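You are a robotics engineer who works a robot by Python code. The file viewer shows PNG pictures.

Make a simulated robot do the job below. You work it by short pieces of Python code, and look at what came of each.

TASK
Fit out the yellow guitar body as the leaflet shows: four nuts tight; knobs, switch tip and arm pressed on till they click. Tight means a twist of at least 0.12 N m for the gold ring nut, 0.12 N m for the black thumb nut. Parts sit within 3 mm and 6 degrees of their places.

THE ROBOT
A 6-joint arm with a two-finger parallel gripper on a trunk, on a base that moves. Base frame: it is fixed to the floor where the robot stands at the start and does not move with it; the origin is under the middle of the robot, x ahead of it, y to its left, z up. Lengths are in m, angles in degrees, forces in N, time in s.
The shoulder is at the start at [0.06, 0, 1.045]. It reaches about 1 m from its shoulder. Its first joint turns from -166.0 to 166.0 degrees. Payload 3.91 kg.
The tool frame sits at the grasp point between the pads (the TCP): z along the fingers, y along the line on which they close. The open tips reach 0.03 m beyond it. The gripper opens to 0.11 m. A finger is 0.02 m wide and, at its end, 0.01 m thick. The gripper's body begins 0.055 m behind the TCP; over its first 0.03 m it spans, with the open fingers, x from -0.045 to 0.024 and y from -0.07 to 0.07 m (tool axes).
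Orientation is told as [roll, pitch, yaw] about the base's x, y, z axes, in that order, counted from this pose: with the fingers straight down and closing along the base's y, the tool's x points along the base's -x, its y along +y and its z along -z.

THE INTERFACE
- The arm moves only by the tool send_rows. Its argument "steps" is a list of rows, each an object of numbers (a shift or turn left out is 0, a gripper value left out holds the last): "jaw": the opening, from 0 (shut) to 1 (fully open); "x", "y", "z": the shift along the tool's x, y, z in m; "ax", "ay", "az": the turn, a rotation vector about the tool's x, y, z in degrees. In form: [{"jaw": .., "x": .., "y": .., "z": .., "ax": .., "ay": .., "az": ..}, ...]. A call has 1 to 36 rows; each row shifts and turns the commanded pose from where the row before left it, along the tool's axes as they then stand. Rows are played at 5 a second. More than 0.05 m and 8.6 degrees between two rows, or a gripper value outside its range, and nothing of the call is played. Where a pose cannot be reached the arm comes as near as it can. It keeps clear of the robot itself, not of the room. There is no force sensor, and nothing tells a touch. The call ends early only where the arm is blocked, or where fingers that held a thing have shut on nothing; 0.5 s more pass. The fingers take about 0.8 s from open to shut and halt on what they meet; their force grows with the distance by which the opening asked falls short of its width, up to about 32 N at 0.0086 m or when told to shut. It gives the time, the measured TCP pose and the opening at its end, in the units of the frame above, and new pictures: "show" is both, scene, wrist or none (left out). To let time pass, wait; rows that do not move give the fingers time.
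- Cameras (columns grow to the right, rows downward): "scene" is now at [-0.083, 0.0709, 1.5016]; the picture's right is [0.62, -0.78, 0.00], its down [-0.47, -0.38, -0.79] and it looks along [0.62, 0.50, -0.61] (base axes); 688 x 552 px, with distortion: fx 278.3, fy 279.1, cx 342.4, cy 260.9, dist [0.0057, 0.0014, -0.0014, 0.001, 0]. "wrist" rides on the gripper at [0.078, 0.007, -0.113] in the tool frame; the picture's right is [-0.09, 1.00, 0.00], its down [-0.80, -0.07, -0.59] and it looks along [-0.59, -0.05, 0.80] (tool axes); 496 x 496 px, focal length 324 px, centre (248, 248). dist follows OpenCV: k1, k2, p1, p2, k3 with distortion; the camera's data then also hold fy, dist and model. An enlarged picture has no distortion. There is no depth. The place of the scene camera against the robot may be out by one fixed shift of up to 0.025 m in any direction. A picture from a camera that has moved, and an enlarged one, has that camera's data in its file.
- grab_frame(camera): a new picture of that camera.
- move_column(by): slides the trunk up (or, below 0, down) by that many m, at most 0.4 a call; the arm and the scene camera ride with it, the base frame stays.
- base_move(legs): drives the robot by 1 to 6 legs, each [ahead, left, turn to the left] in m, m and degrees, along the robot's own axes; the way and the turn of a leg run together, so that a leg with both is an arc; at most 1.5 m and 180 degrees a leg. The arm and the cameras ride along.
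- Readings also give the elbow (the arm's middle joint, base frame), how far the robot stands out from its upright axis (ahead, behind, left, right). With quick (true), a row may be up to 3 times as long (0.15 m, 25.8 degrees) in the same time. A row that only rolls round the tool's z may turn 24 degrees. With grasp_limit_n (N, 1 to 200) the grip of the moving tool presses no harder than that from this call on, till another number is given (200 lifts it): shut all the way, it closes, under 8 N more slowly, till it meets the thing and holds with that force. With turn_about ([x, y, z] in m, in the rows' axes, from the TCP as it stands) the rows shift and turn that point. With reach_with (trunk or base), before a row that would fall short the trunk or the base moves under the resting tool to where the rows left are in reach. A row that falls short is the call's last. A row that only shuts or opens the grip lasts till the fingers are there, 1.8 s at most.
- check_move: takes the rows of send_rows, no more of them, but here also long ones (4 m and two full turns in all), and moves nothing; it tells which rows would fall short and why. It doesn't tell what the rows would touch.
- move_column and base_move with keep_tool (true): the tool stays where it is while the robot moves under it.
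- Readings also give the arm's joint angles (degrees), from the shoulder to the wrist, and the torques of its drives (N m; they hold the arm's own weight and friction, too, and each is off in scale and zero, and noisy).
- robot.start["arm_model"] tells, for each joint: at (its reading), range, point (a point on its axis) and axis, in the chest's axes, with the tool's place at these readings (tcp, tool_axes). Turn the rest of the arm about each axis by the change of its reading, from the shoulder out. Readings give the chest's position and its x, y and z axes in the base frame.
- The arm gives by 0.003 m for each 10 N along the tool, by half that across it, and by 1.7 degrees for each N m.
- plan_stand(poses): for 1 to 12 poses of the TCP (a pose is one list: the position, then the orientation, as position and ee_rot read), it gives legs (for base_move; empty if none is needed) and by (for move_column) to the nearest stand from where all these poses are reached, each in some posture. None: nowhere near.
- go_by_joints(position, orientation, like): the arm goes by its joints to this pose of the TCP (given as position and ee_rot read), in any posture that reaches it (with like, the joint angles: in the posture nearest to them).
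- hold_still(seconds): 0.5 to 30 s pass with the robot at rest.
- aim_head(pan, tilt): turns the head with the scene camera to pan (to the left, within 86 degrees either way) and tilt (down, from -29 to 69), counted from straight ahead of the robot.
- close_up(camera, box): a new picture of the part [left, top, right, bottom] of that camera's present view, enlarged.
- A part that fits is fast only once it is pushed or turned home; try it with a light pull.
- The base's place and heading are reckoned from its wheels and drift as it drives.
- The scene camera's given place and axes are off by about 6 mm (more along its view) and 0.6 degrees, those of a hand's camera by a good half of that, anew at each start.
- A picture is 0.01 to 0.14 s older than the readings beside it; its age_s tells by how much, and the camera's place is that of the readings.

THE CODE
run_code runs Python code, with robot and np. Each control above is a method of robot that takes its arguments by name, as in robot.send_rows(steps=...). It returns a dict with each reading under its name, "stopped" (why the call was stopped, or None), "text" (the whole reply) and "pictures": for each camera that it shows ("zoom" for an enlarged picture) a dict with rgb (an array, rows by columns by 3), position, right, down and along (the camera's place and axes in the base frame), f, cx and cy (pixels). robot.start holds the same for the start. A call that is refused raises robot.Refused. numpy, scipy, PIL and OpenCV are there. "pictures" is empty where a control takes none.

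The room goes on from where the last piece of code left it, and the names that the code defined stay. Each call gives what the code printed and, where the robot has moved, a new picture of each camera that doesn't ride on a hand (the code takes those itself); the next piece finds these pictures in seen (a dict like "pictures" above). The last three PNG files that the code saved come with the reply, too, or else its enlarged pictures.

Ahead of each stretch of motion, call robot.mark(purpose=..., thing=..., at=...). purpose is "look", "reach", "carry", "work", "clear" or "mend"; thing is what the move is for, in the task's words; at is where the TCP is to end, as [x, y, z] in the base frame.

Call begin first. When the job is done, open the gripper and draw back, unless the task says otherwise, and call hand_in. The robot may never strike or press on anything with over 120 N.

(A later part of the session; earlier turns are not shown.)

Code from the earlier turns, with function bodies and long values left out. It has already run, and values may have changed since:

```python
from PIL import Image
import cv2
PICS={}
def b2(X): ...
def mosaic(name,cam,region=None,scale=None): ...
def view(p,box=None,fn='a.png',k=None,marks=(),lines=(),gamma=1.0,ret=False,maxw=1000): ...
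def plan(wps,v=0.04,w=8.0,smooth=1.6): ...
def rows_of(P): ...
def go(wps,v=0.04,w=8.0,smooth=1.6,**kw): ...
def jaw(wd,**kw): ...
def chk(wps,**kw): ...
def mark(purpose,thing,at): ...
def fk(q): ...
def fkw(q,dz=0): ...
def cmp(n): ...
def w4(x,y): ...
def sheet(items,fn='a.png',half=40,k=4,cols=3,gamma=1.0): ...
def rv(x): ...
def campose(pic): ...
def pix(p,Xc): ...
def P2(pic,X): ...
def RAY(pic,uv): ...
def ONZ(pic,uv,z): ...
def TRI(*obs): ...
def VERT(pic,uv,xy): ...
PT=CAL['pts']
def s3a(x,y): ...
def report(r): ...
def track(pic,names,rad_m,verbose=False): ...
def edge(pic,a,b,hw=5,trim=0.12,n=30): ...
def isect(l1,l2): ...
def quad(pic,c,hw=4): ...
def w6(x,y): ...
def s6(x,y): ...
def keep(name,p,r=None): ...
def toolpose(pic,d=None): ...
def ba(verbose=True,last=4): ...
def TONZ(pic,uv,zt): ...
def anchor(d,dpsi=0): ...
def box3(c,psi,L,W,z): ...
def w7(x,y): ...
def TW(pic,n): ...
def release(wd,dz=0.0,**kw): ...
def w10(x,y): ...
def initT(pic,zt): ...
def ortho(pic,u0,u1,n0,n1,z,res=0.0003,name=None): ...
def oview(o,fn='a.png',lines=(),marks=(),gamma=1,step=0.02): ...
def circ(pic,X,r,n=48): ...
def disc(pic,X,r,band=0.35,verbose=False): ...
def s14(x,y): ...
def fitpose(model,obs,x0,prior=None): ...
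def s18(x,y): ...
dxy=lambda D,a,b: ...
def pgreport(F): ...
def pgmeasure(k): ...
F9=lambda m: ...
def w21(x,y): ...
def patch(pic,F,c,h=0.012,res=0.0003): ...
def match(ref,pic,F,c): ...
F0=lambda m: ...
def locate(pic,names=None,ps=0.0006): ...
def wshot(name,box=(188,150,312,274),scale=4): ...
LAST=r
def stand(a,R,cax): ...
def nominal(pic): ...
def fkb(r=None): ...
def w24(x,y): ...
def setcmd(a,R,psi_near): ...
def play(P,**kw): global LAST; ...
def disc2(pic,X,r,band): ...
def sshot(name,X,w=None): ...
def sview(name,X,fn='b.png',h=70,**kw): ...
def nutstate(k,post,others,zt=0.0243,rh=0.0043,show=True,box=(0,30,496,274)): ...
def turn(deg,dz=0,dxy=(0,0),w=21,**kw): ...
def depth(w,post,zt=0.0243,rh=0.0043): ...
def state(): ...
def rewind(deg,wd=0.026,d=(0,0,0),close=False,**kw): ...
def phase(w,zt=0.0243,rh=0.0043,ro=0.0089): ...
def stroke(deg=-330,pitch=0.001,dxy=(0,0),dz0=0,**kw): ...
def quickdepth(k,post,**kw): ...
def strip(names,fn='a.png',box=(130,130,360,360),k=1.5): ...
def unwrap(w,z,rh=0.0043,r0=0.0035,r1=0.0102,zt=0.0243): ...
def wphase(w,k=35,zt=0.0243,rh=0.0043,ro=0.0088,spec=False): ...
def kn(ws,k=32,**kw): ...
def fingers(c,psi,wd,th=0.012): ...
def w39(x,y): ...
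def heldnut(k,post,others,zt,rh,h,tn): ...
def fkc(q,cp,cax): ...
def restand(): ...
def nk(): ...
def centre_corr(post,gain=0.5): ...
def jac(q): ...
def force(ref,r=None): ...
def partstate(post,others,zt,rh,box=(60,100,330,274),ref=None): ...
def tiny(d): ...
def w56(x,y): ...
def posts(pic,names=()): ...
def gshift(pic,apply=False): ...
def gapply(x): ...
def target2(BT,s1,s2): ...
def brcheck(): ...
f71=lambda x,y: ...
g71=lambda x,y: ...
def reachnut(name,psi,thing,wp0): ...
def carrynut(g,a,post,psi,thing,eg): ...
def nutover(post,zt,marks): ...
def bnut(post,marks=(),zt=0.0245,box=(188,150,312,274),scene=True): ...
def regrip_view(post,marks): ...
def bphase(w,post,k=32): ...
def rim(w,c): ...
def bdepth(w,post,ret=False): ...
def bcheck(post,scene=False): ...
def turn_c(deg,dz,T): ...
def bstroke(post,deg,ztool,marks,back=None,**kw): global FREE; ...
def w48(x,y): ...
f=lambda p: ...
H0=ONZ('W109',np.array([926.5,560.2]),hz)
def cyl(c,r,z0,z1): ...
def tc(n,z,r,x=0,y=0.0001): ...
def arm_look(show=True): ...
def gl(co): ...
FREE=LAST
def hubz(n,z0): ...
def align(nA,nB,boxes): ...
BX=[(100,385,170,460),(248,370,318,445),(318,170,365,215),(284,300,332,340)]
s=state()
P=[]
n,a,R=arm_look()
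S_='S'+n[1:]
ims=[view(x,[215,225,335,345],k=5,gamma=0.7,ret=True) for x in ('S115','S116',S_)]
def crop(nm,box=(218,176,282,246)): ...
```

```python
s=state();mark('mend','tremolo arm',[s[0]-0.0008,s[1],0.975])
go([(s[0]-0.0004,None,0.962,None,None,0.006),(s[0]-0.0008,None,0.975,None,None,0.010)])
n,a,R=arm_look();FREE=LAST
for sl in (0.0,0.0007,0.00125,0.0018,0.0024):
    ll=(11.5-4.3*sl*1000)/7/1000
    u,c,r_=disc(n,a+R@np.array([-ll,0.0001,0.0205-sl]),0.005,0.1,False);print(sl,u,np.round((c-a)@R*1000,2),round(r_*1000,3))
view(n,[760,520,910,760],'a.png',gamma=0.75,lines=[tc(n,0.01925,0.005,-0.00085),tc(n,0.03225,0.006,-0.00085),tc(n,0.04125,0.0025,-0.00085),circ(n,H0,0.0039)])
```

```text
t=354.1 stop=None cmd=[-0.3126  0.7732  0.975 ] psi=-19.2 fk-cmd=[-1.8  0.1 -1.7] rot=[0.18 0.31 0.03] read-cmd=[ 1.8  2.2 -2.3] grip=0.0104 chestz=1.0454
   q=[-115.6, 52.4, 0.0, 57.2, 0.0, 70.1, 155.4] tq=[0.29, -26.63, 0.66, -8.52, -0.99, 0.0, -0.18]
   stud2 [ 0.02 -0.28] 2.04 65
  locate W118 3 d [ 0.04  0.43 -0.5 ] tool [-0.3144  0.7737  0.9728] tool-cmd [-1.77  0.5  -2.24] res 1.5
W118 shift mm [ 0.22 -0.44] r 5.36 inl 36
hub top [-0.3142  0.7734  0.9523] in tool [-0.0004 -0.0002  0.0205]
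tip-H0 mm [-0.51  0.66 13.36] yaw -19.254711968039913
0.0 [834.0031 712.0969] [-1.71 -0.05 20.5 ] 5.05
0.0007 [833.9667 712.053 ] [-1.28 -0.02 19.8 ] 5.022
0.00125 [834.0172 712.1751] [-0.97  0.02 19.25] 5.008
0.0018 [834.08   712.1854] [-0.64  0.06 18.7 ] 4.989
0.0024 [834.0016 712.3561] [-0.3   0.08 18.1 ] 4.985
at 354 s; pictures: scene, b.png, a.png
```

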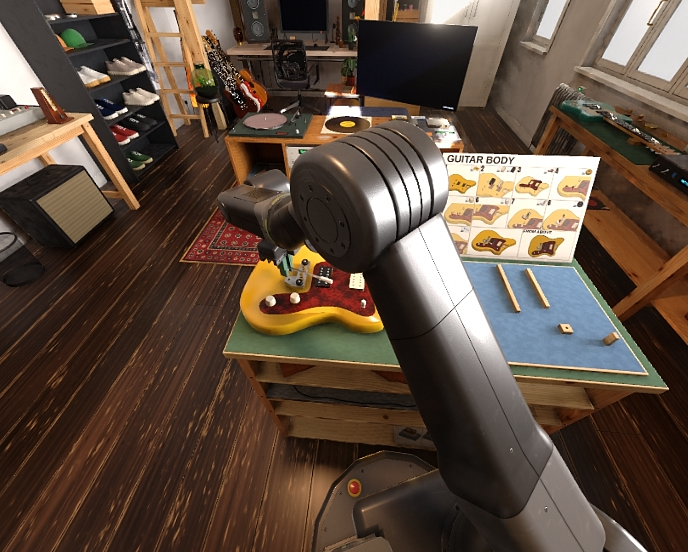

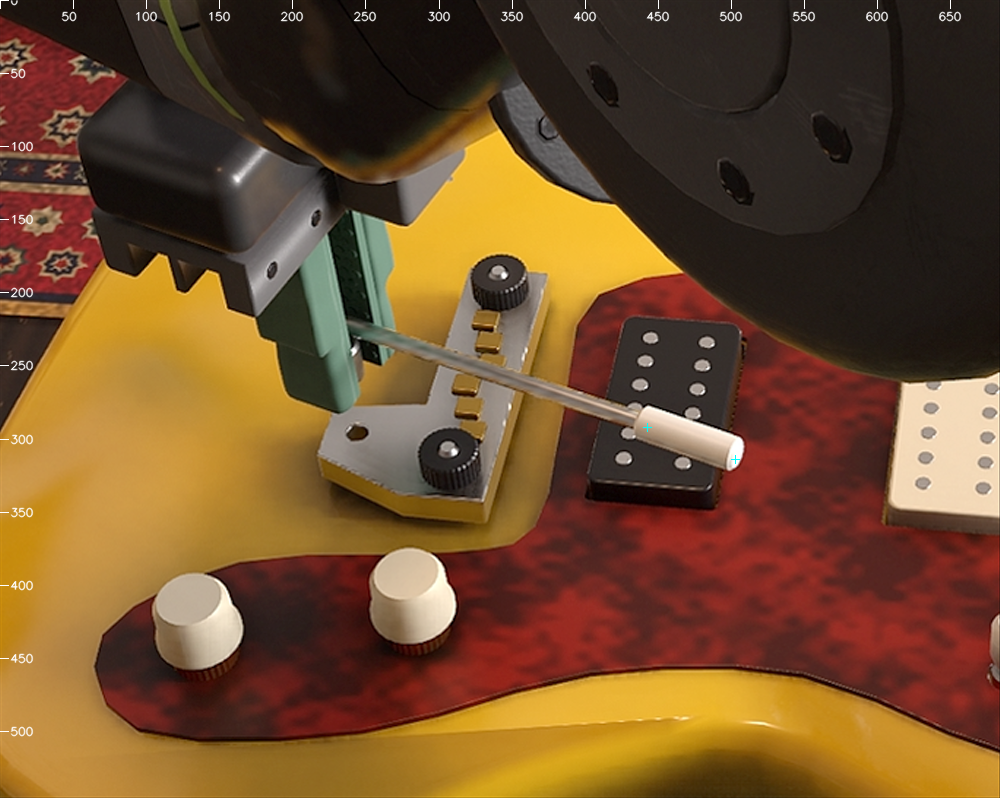

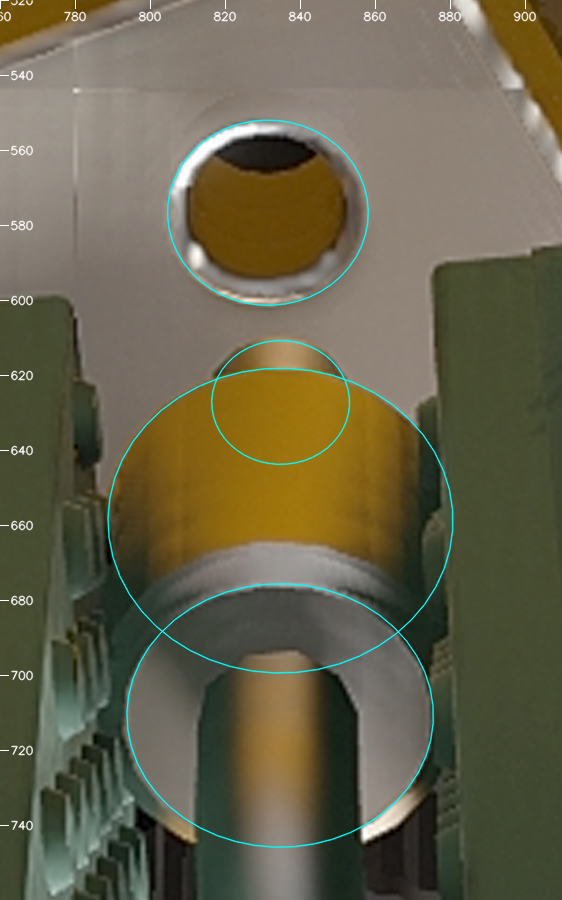

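```python
HUBT=np.array([-0.0008,0.00005,0.019])
def arm_look2():
    k=nk();n='W%d'%k;mosaic(n,'wrist',[10,40,476,300]);posts(n,['K1','K2','stud2']);a,R=locate(n)
    sshot('S%d'%k,H0+[0.05,-0.015,0.015],n)
    best=None
    for d_ in (0,-0.001,-0.002,0.001):
        try: u,c,r_,ni=disc2(n,a+R@(HUBT+[0,0,d_]),0.005,0.12)
        except Exception as e: continue
        if best is None or ni>best[3]: best=(u,c,r_,ni)
    u,c,r_,ni=best;print('hub px',u,'r',round(r_*1000,2),ni,'z on hole axis',VERT(n,u,np.array([-0.3137,0.7731])),'hub by hand',a+R@HUBT)
    view(n,[u[0]-170,u[1]-260,u[0]+170,u[1]+140],'a.png',gamma=0.8,lines=[circ(n,c,r_),circ(n,H0,0.006)])
    view('S%d'%k,None,'b.png',gamma=0.8)
    return n,a,R
s=state();mark('mend','tremolo arm',[s[0]+0.0001,s[1]-0.0004,0.9502])
go([(s[0]+0.0001,s[1]-0.0004,0.9645,None,None,0.007),(None,None,0.9535,None,None,0.0035)]);print(force(FREE))
n,a,R=arm_look2()
```

```text
t=355.7 stop=None cmd=[-0.3125  0.7728  0.9535] psi=-19.2 fk-cmd=[-1.3 -0.  -3.5] rot=[0.1  0.23 0.03] read-cmd=[ 2.1  2.5 -3.7] grip=0.0104 chestz=1.0454
   q=[-115.6, 53.9, 0.0, 58.4, 0.0, 67.5, 155.4] tq=[-0.16, -26.97, 0.39, -7.82, -1.09, 0.02, -0.04]
[-0.4  0.1 -0.1]
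   stud2 [-0.72 -0.49] 2.02 66
  locate W119 2 d [0.04 0.43 0.49] tool [-0.3138  0.7732  0.9505] tool-cmd [-1.3   0.38 -3.04] res 1.1
hub px [953.8698 712.2431] r 4.97 58 z on hole axis (np.float64(0.9325), np.float64(0.17)) hub by hand [-0.3131  0.773   0.9315]
at 356 s; pictures: scene, a.png, b.png
```

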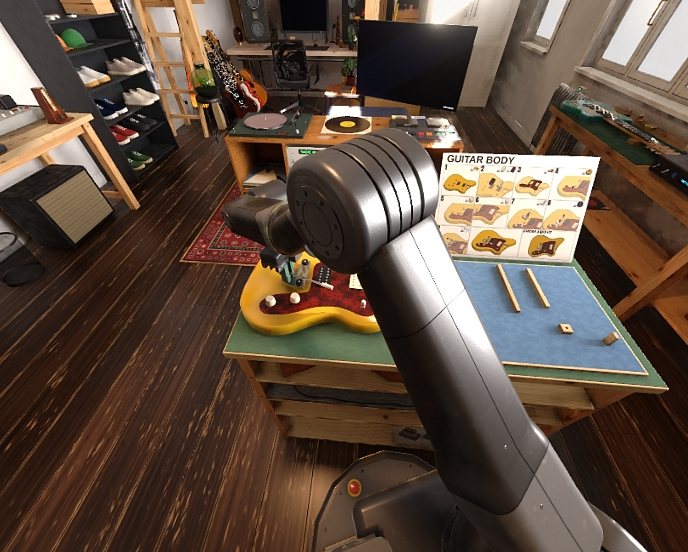

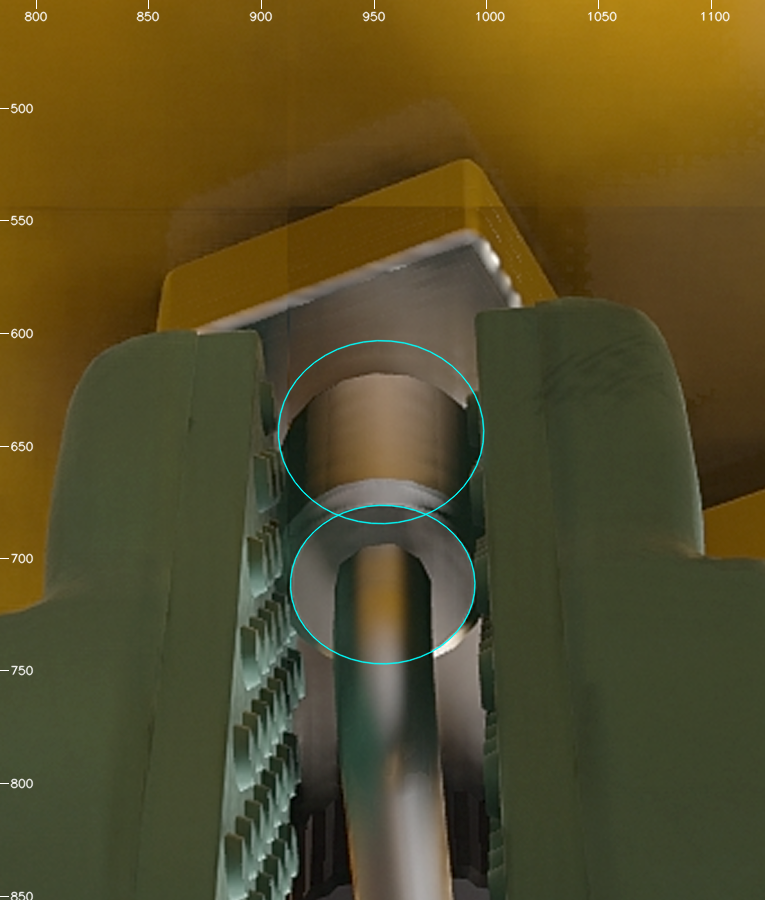

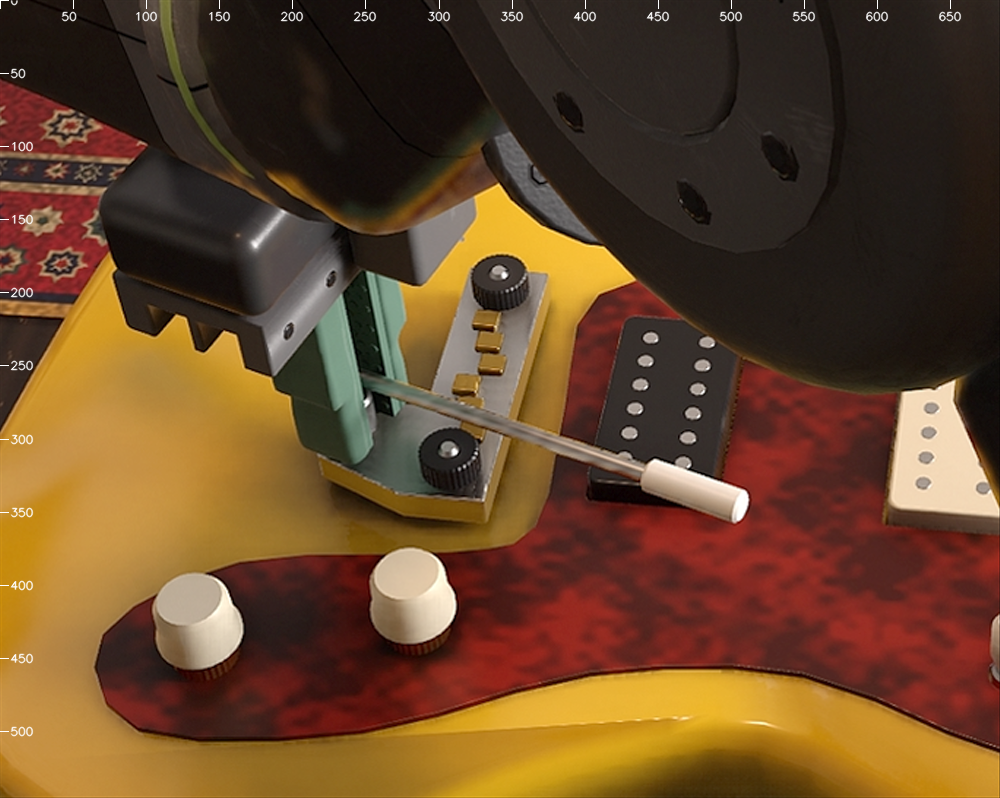

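```python
FREE=LAST
s=state();mark('work','tremolo arm',[s[0],s[1],0.9509]);P=[]
for f_,dz in ((0.2,0.0025),(0.4,0.005),(0.6,0.0075),(0.8,0.0097),(1,0.0115),(1,0.0115)):
    t=s.copy();t[2]-=dz;t[0]-=0.0004;t[1]-=0.0007*f_;P.append(t)
play(np.array(P));print(force(FREE))
n,a,R=arm_look2()
S_='S'+n[1:]
print(align('S119',S_,BX));print('handle',align('S119',S_,[(470,328,514,360)]))
ims=[view(x,[215,225,335,345],k=5,gamma=0.7,ret=True) for x in ('S116','S119',S_)]
Image.fromarray(np.hstack(ims)).save('c.png')
```

```text
t=357.0 stop=None cmd=[-0.3129  0.7721  0.942 ] psi=-19.2 fk-cmd=[-2.1  1.2  5.9] rot=[0.38 0.25 0.1 ] read-cmd=[1.  3.5 5.7] grip=0.0104 chestz=1.0455
   q=[-115.7, 54.4, 0.0, 58.0, -0.2, 67.3, 155.5] tq=[-1.68, -15.76, 0.55, -4.62, 0.47, -0.96, -0.11]
[ 5.6 -1.5 18. ]
   stud2 [-0.57  0.4 ] 2.04 70
  locate W120 2 d [ 0.57 -0.27 -0.34] tool [-0.3145  0.773   0.9476] tool-cmd [-1.53  0.92  5.58] res 1.0
hub px [954.2233 716.0048] r 4.98 61 z on hole axis (np.float64(0.9296), np.float64(0.13)) hub by hand [-0.3137  0.7729  0.9286]
[[-2.0694 -0.2578  0.9973]
 [-2.4252 -0.3506  0.9969]
 [-2.3053  0.3763  0.9917]
 [-2.401  -0.054   0.9802]]
handle [[-3.9899  3.4007  0.9968]]
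at 357 s; pictures: scene, a.png, b.png, c.png
```

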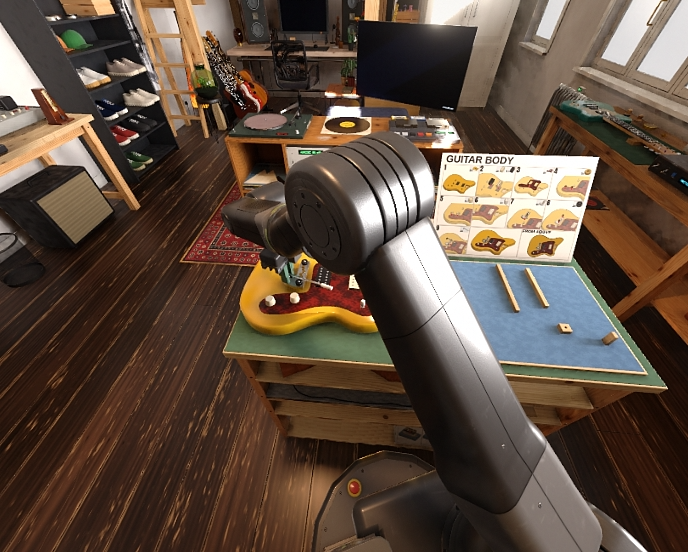

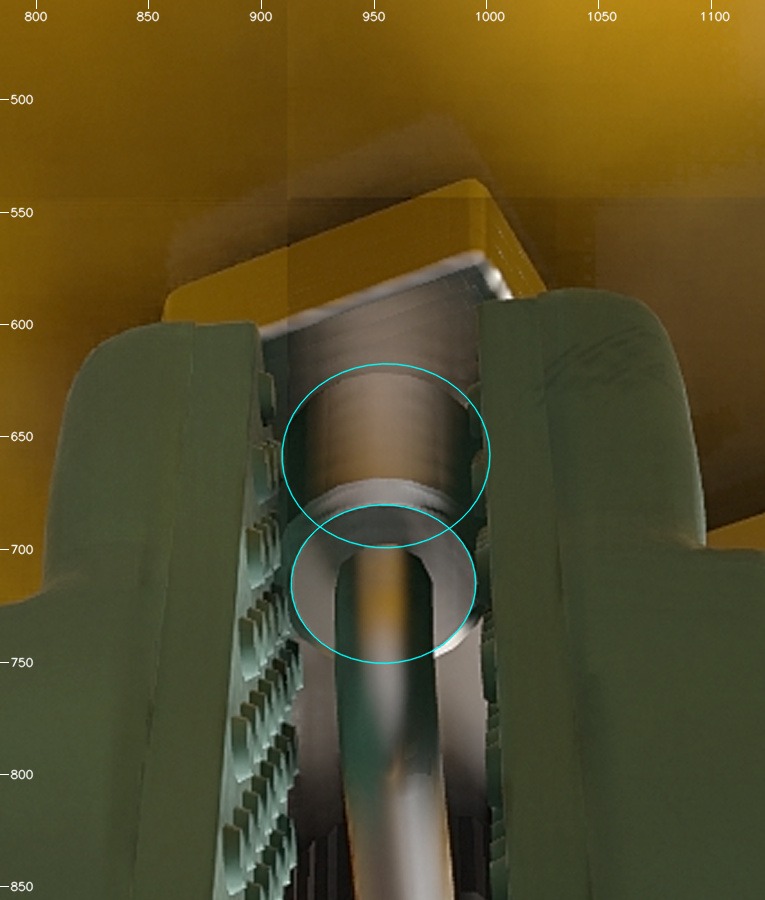

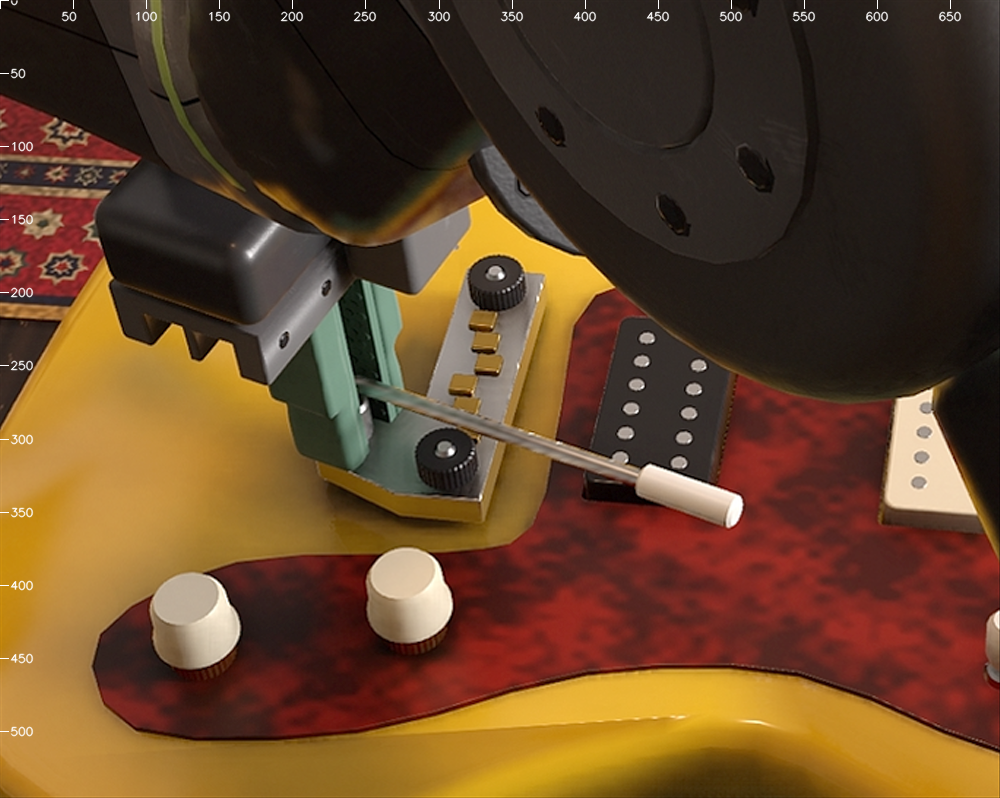

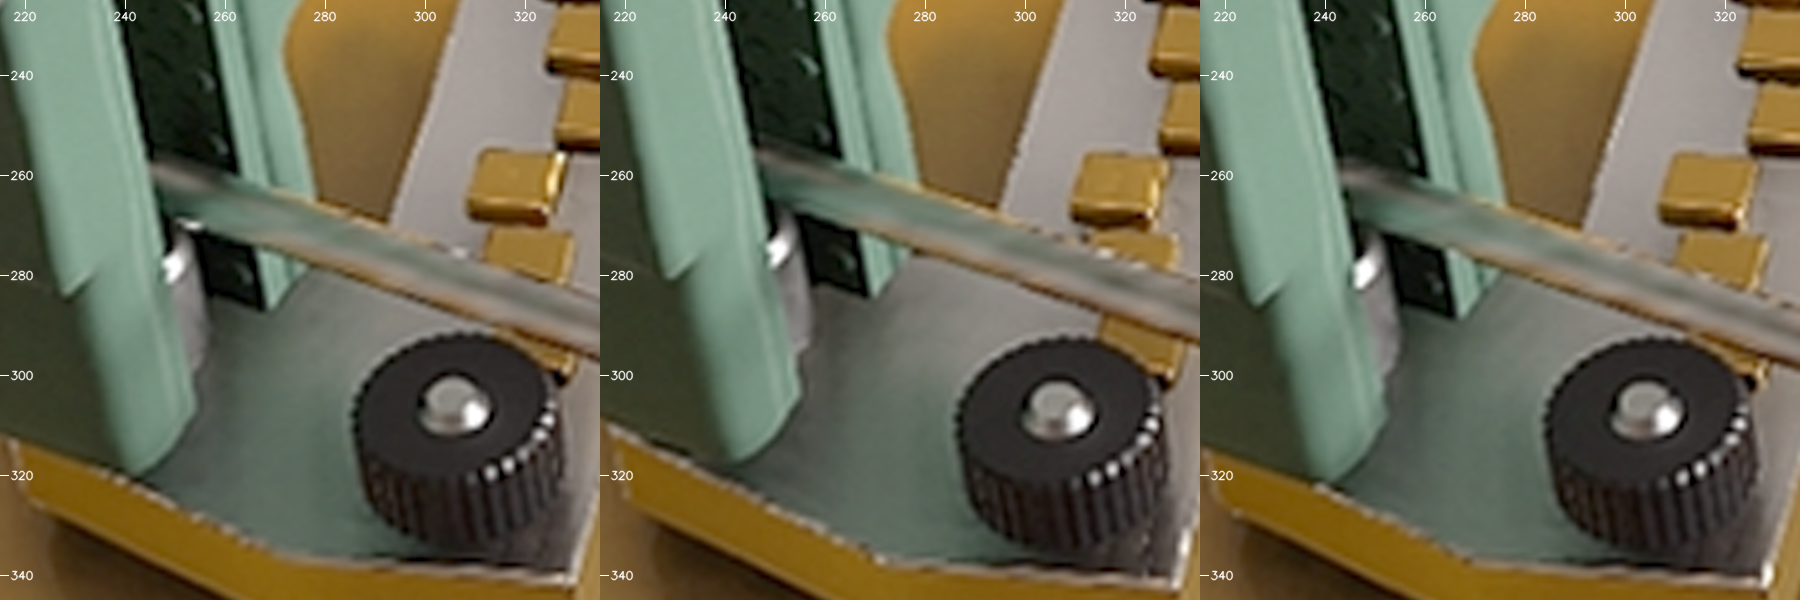

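```python
s=state();P=[]
for f_,z in ((0.4,0.946),(0.8,0.9495),(1,0.951),(1,0.952)):
    t=s.copy();t[2]=z;t[1]+=0.0005*f_;P.append(t)
play(np.array(P));print(force(FREE))
n,a,R=arm_look2()
S_='S'+n[1:]
print(align('S119',S_,BX));print('handle',align('S119',S_,[(470,328,514,360)]))
ims=[view(x,[215,225,335,345],k=5,gamma=0.7,ret=True) for x in ('S119','S120',S_)]
Image.fromarray(np.hstack(ims)).save('c.png')
```

```text
t=358.0 stop=None cmd=[-0.3129  0.7726  0.952 ] psi=-19.2 fk-cmd=[-1.6  0.6 -4.2] rot=[ 0.03  0.17 -0.05] read-cmd=[ 0.9  3.  -4.3] grip=0.0104 chestz=1.0452
   q=[-115.6, 54.2, 0.0, 58.2, 0.0, 67.5, 155.5] tq=[-1.45, -29.52, -0.17, -11.51, -1.07, -0.73, -0.05]
[ 4.2 -1.4 -4.4]
   stud2 [0.11 0.03] 2.03 67
  locate W121 2 d [ 0.05  0.07 -0.38] tool [-0.3145  0.7733  0.9474] tool-cmd [-1.53  0.68 -4.58] res 0.5
hub px [954.1277 717.3345] r 4.96 58 z on hole axis (np.float64(0.9297), np.float64(0.0)) hub by hand [-0.3137  0.7731  0.9284]
[[ 0.1742 -0.4276  0.9978]
 [ 0.1537 -0.4188  0.9982]
 [ 0.2112 -0.3666  0.9937]
 [ 0.1969 -0.3778  0.9827]]
handle [[-0.7985  3.3275  0.997 ]]
at 358 s; pictures: scene, a.png, b.png, c.png
```

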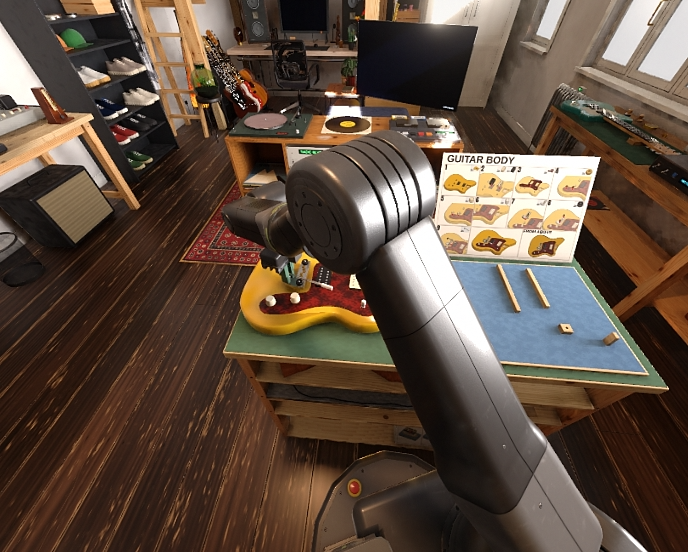

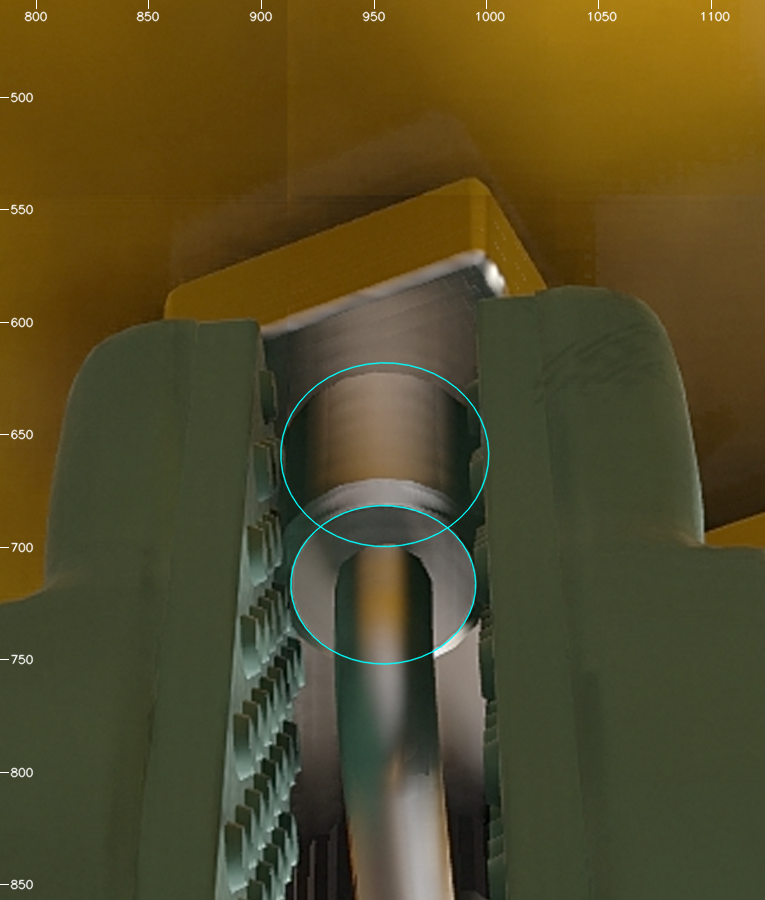

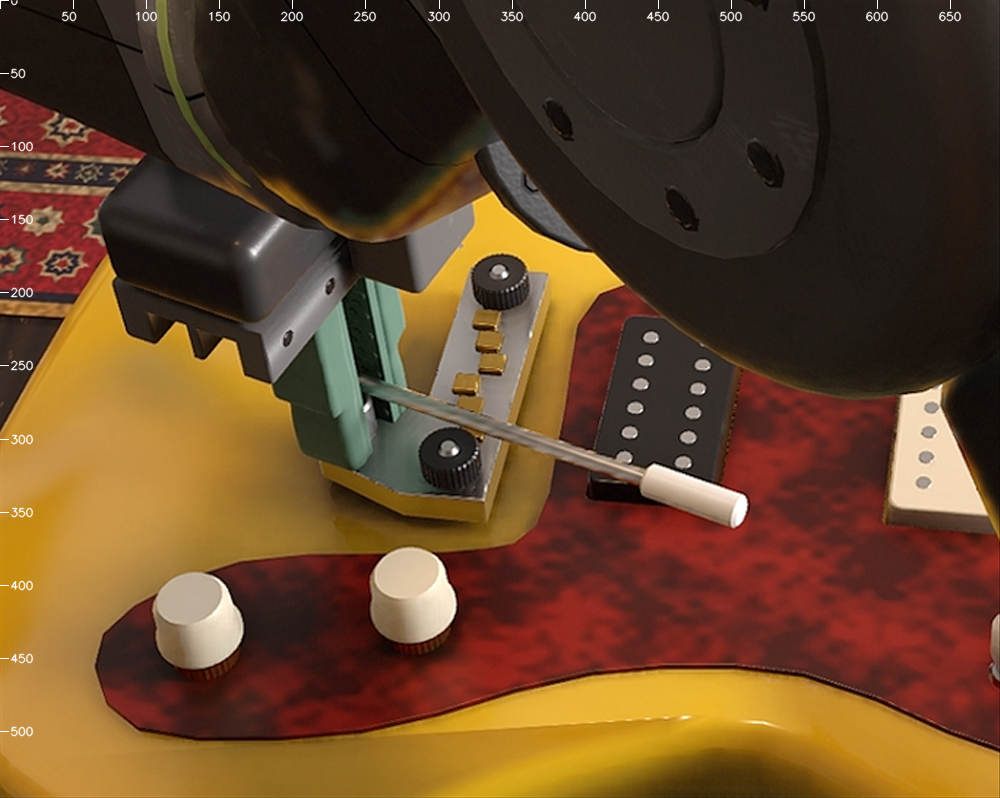

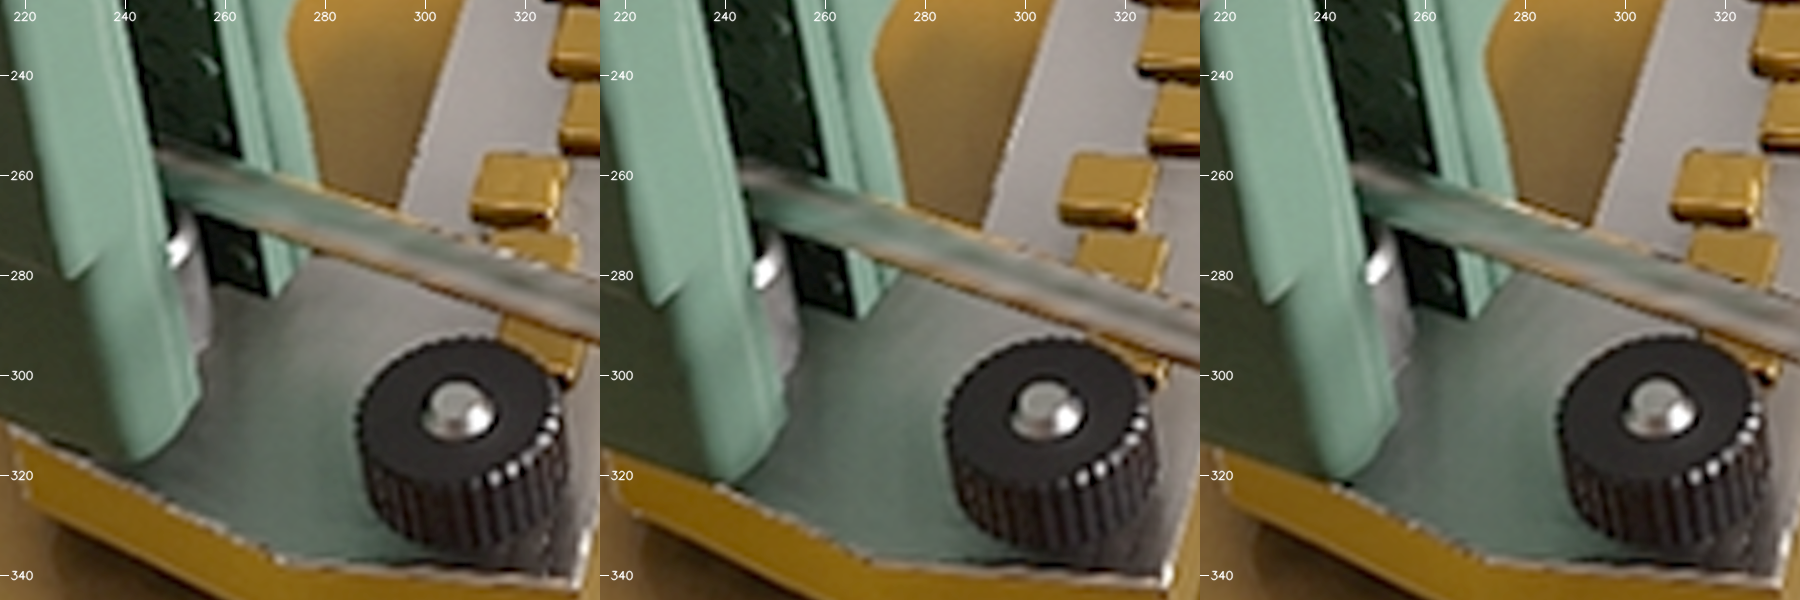

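```python
s=state();mark('clear','tremolo arm',[s[0],s[1],1.0])
release(0.032,-0.0013)
go([(None,None,0.965,None,None,0.012),(None,None,1.0,None,0.05,0.025)])
k=nk();n='W%d'%k;mosaic(n,'wrist',[0,0,496,300]);posts(n,['K1','K2','stud2']+['B_n%d'%i for i in range(6)]);a,R=locate(n)
sshot('S%d'%k,H0+[0.05,-0.015,0.015],n);S_='S%d'%k
u,c,r_=disc(n,np.array([-0.3136,0.7729,0.9294]),0.005,0.12,True);print(u,c)
print(TRI((n,u),('W121',np.array([954.1277,717.3345]))))
print(align('S121',S_,BX));print('handle',align('S121',S_,[(470,328,514,364)]))
view(n,None,'a.png',gamma=0.8);view(S_,None,'b.png',gamma=0.8)
view(S_,[205,235,335,345],'c.png',k=7,gamma=0.7,lines=[circ(S_,c,0.005),circ(S_,np.r_[c[:2],0.9159],0.006),circ(S_,PT['stud1'],0.002)])
```

```text
t=358.9 stop=None cmd=[-0.3129  0.7726  0.9507] psi=-19.2 fk-cmd=[-3.1  1.  -1.8] rot=[0.03 0.02 0.08] read-cmd=[ 0.5  3.2 -2.6] grip=0.0325 chestz=1.0454
   q=[-115.7, 54.3, 0.0, 57.8, -0.1, 67.9, 155.5] tq=[-0.01, -27.29, 0.16, -7.49, -0.92, -0.03, -0.05]
t=360.2 stop=None cmd=[-0.3129  0.7726  1.    ] psi=-19.2 fk-cmd=[-2.8  0.9 -1.2] rot=[-0.03  0.37 -0.03] read-cmd=[ 1.2  2.9 -1.7] grip=0.0494 chestz=1.0454
   q=[-115.6, 51.0, 0.0, 55.4, 0.2, 73.4, 155.4] tq=[0.02, -25.53, 0.31, -8.7, -1.01, 0.01, -0.06]
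   stud2 [-0.51 -0.11] 2.04 63
B_n2 REJ [-1.6  5.3] [1.09 1.5 ] 0.088
B_n3 REJ [ 0.2 12.9] [0.64 1.79] 0.051
B_n4 REJ [ 0.8 -1. ] [1.15 1.36] 0.154
B_n5 REJ [ 7.8 21.6] [1.07 1.51] 0.068
  locate W122 4 d [ 0.63  0.35 -0.47] tool [-0.3151  0.7738  0.9983] tool-cmd [-2.12  1.21 -1.69] res 1.9
W122 shift mm [0.01 0.22] r 5.0 inl 61
[993.941  708.6597] [-0.3136  0.7731  0.9294]
(array([-0.3138,  0.7732,  0.9299]), [0.03, 0.03])
[[-0.4731  0.4927  0.9962]
 [-0.5007  0.4528  0.9967]
 [-0.5242  0.4476  0.9918]
 [-0.4589  0.4888  0.9575]]
handle [[-0.3819  0.5658  0.9952]]
at 360 s; pictures: scene, a.png, b.png, c.png
```

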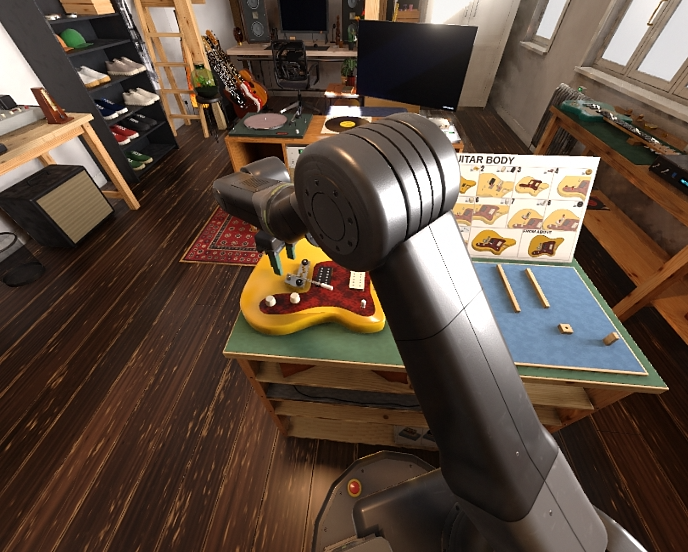

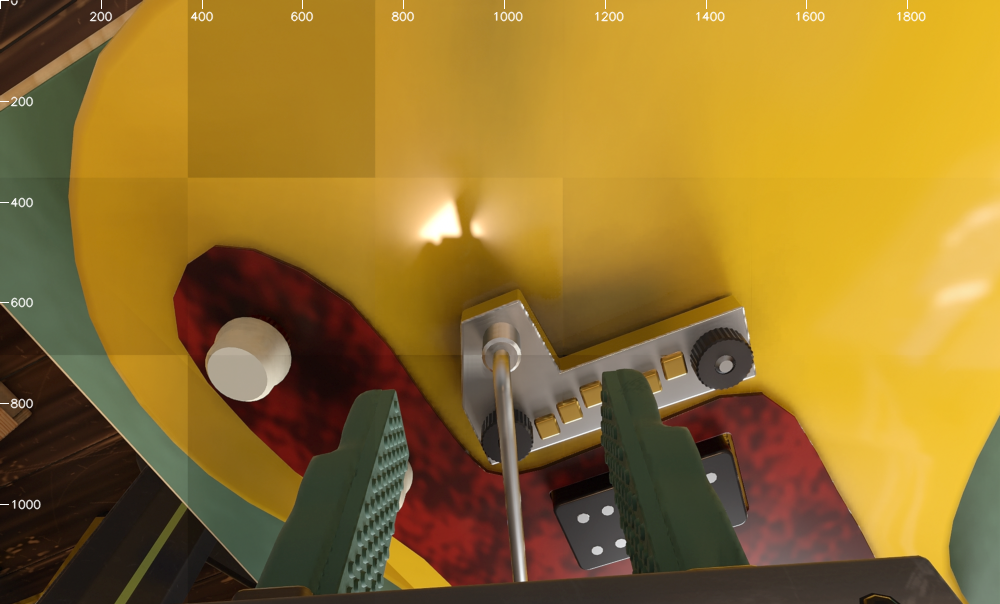

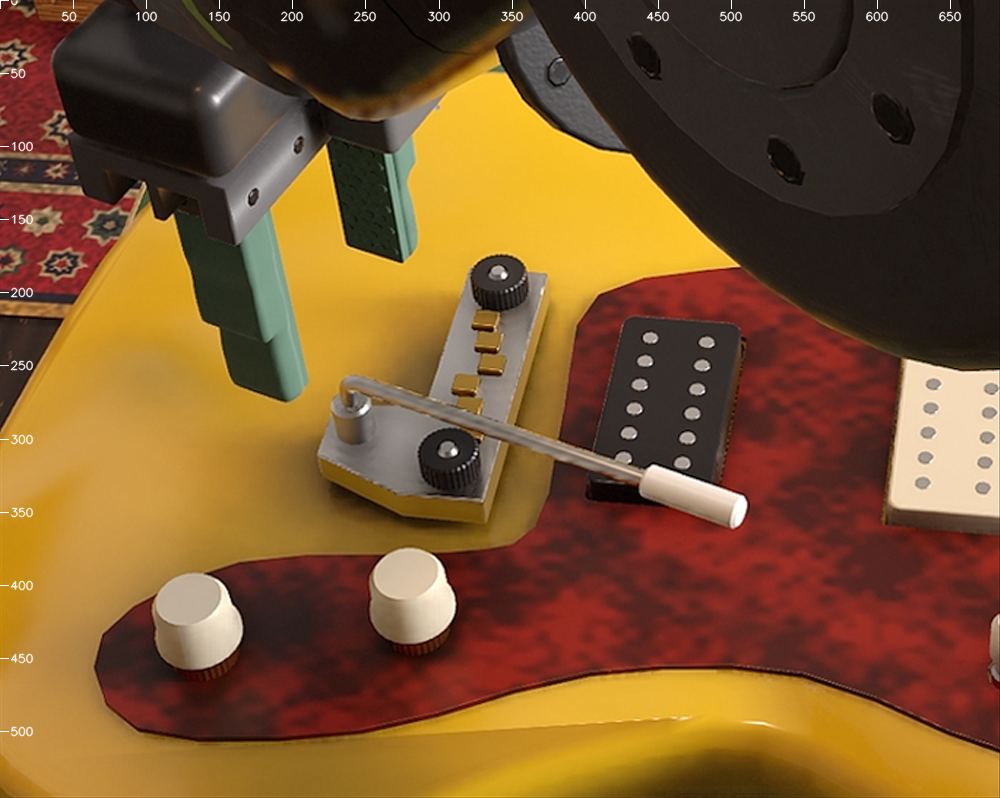

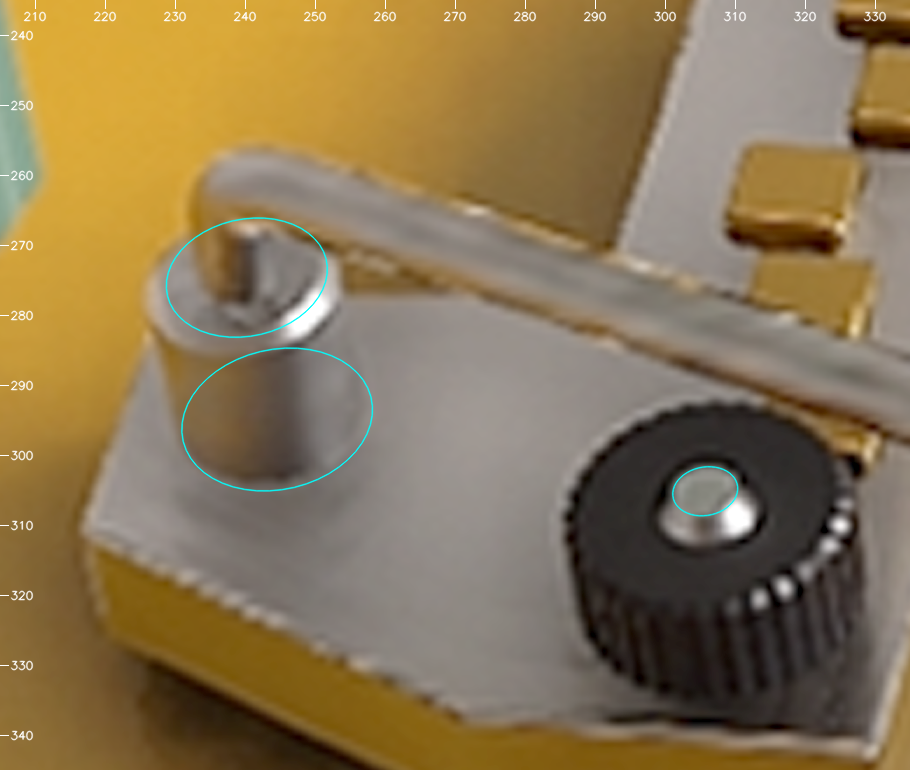

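```python
zs=align('S118','S122',BX);print(zs)
uw,cw,rw=disc('W118',H0,0.0039,0.12,True);print(uw,cw)
ch=P2('S118',H0);print(ch)
A_=view('S118',[220,262,268,314],k=14,gamma=0.8,ret=True,lines=[circ('S118',H0,0.0039),circ('S118',H0-[0,0,0.0008],0.0031)])
B_=view('S118',[220,262,268,314],k=14,gamma=0.8,ret=True)
C_=view('S122',[220,262,268,314],k=14,gamma=0.8,ret=True)
cc=np.array([-0.3137,0.7731,0.9296])
D_=view('S122',[220,262,268,314],k=14,gamma=0.8,ret=True,lines=[circ('S122',cc,0.005),circ('S122',cc-[0,0,0.001],0.006),circ('S122',cc-[0,0,0.013],0.006)])
Image.fromarray(np.vstack([np.hstack([B_,A_]),np.hstack([C_,D_])])).save('a.png')
uu=P2('W122',cc)
E_=view('W122',[uu[0]-60,uu[1]-95,uu[0]+60,uu[1]+45],k=6,gamma=0.8,ret=True)
F_=view('W122',[uu[0]-60,uu[1]-95,uu[0]+60,uu[1]+45],k=6,gamma=0.8,ret=True,lines=[circ('W122',cc,0.005),circ('W122',cc-[0,0,0.013],0.006)])
Image.fromarray(np.hstack([E_,F_])).save('b.png')
print({k_:np.round(v,4) for k_,v in PT.items() if not k_.startswith('T_')})
```

```text
[[-0.1297 -0.0536  0.9989]
 [-0.2148 -0.0358  0.9981]
 [-0.1251  0.0483  0.9972]
 [-0.136   0.0123  0.9785]]
W118 shift mm [ 0.03 -0.15] r 3.8 inl 52
[830.4872 577.4498] [-0.3139  0.7732  0.9159]
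[243.8631 294.4305]
{'bk_n0': array([0.236 , 0.6269, 0.896 ]), 'bk_n1': array([0.2459, 0.6263, 0.896 ]), 'bk_n2': array([0.2559, 0.6256, 0.8961]), 'bk_n3': array([0.2659, 0.625 , 0.8961]), 'bk_n4': array([0.2759, 0.6243, 0.8961]), 'bk_n5': array([0.2859, 0.6237, 0.8961]), 'bk_f0': array([0.2371, 0.6449, 0.8961]), 'bk_f1': array([0.247 , 0.6442, 0.8962]), 'bk_f2': array([0.2571, 0.6436, 0.8961]), 'bk_f3': array([0.267 , 0.6429, 0.8962]), 'bk_f4': array([0.277 , 0.6423, 0.8962]), 'bk_f5': array([0.287 , 0.6417, 0.8961]), 'cr_n4': array([0.1815, 0.6422, 0.8962]), 'cr_n5': array([0.1915, 0.6403, 0.8959]), 'cr_f4': array([0.1851, 0.6599, 0.8961]), 'cr_f5': array([0.195 , 0.658 , 0.8961]), 'gold1': array([0.3411, 0.6456, 0.8768]), 'gold2': array([0.4034, 0.7356, 0.8768]), 'blk1': array([0.33  , 0.7127, 0.8781]), 'pg_sw': array([0.3506, 0.7491, 0.8829]), 'br_a': array([0.4143, 0.7897, 0.8801]), 'br_b': array([0.4115, 0.8635, 0.8802]), 'br_c': array([0.4428, 0.8537, 0.8802]), 'cr_n0': array([0.1424, 0.6498, 0.8961]), 'cr_f0': array([0.1458, 0.6675, 0.8961]), 'pot1': array([-0.3427,  0.6967,  0.9249]), 'pot2': array([-0.2842,  0.7099,  0.9249]), 'stud1': array([-0.2825,  0.7608,  0.926 ]), 'stud2': array([-0.2803,  0.835 ,  0.926 ]), 'sw': array([-0.1138,  0.7064,  0.9231]), 'cB0': array([-0.151 ,  0.8293,  0.9023]), 'cB1': array([-0.1116,  0.8281,  0.9023]), 'cA2': array([-0.2038,  0.7595,  0.9023]), 'cB2': array([-0.1138,  0.7567,  0.9023]), 'cA3': array([-0.2432,  0.7607,  0.9023]), 'cB3': array([-0.1533,  0.7579,  0.9023]), 'tip': array([0.1134, 0.653 , 0.887 ]), 'pg_p1': array([0.1221, 0.7331, 0.8829]), 'pg_p2': array([0.1802, 0.7478, 0.883 ]), 'B_n0': array([-0.2143,  0.7708,  0.9134]), 'B_n1': array([-0.2141,  0.7809,  0.9132]), 'B_n2': array([-0.2137,  0.7908,  0.9136]),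 'B_n3': array([-0.2135,  0.8008,  0.9136]), 'B_n4': array([-0.2132,  0.8107,  0.9137]), 'B_n5': array([-0.213 ,  0.8209,  0.9134]), 'B_f0': array([-0.2323,  0.7713,  0.9134]), 'B_f1': array([-0.232 ,  0.7813,  0.9135]), 'B_f2': array([-0.2317,  0.7913,  0.9135]), 'B_f3': array([-0.2315,  0.8013,  0.9135]), 'B_f4': array([-0.2312,  0.8112,  0.9136]), 'B_f5': array([-0.231 ,  0.8213,  0.9134]), 'wa1': array([0.2596, 0.7994, 0.8829]), 'wa2': array([0.2194, 0.7995, 0.8829]), 'wb1': array([0.3496, 0.799 , 0.8829]), 'wb2': array([0.3095, 0.7991, 0.8829]), 'wa0': array([0.2599, 0.8717, 0.8829]), 'wb3': array([0.3098, 0.8714, 0.8829]), 'blk2': array([0.3299, 0.7791, 0.8781]), 'knob1': array([0.4564, 0.7418, 0.8861]), 'knob2': array([0.4664, 0.907 , 0.886 ]), 'K1': array([-0.3427,  0.6968,  0.9303]), 'C_n0': array([-0.1237,  0.7674,  0.9132]), 'C_n1': array([-0.1234,  0.7756,  0.9156]), 'C_n2': array([-0.1232,  0.784 ,  0.9174]), 'C_n3': array([-0.1229,  0.7955,  0.9156]), 'C_n4': array([-0.1225,  0.8055,  0.9157]), 'C_n5': array([-0.1223,  0.817 ,  0.9134]), 'C_f0': array([-0.1417,  0.7678,  0.9134]), 'C_f1': array([-0.1413,  0.7764,  0.9152]), 'C_f2': array([-0.1411,  0.7876,  0.9134]), 'C_f3': array([-0.1407,  0.7952,  0.9166]), 'C_f4': array([-0.1405,  0.8062,  0.9153]), 'C_f5': array([-0.1403,  0.8179,  0.9134]), 'K2': array([-0.2841,  0.7101,  0.9302])}
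at 360 s; pictures: a.png, b.png
```

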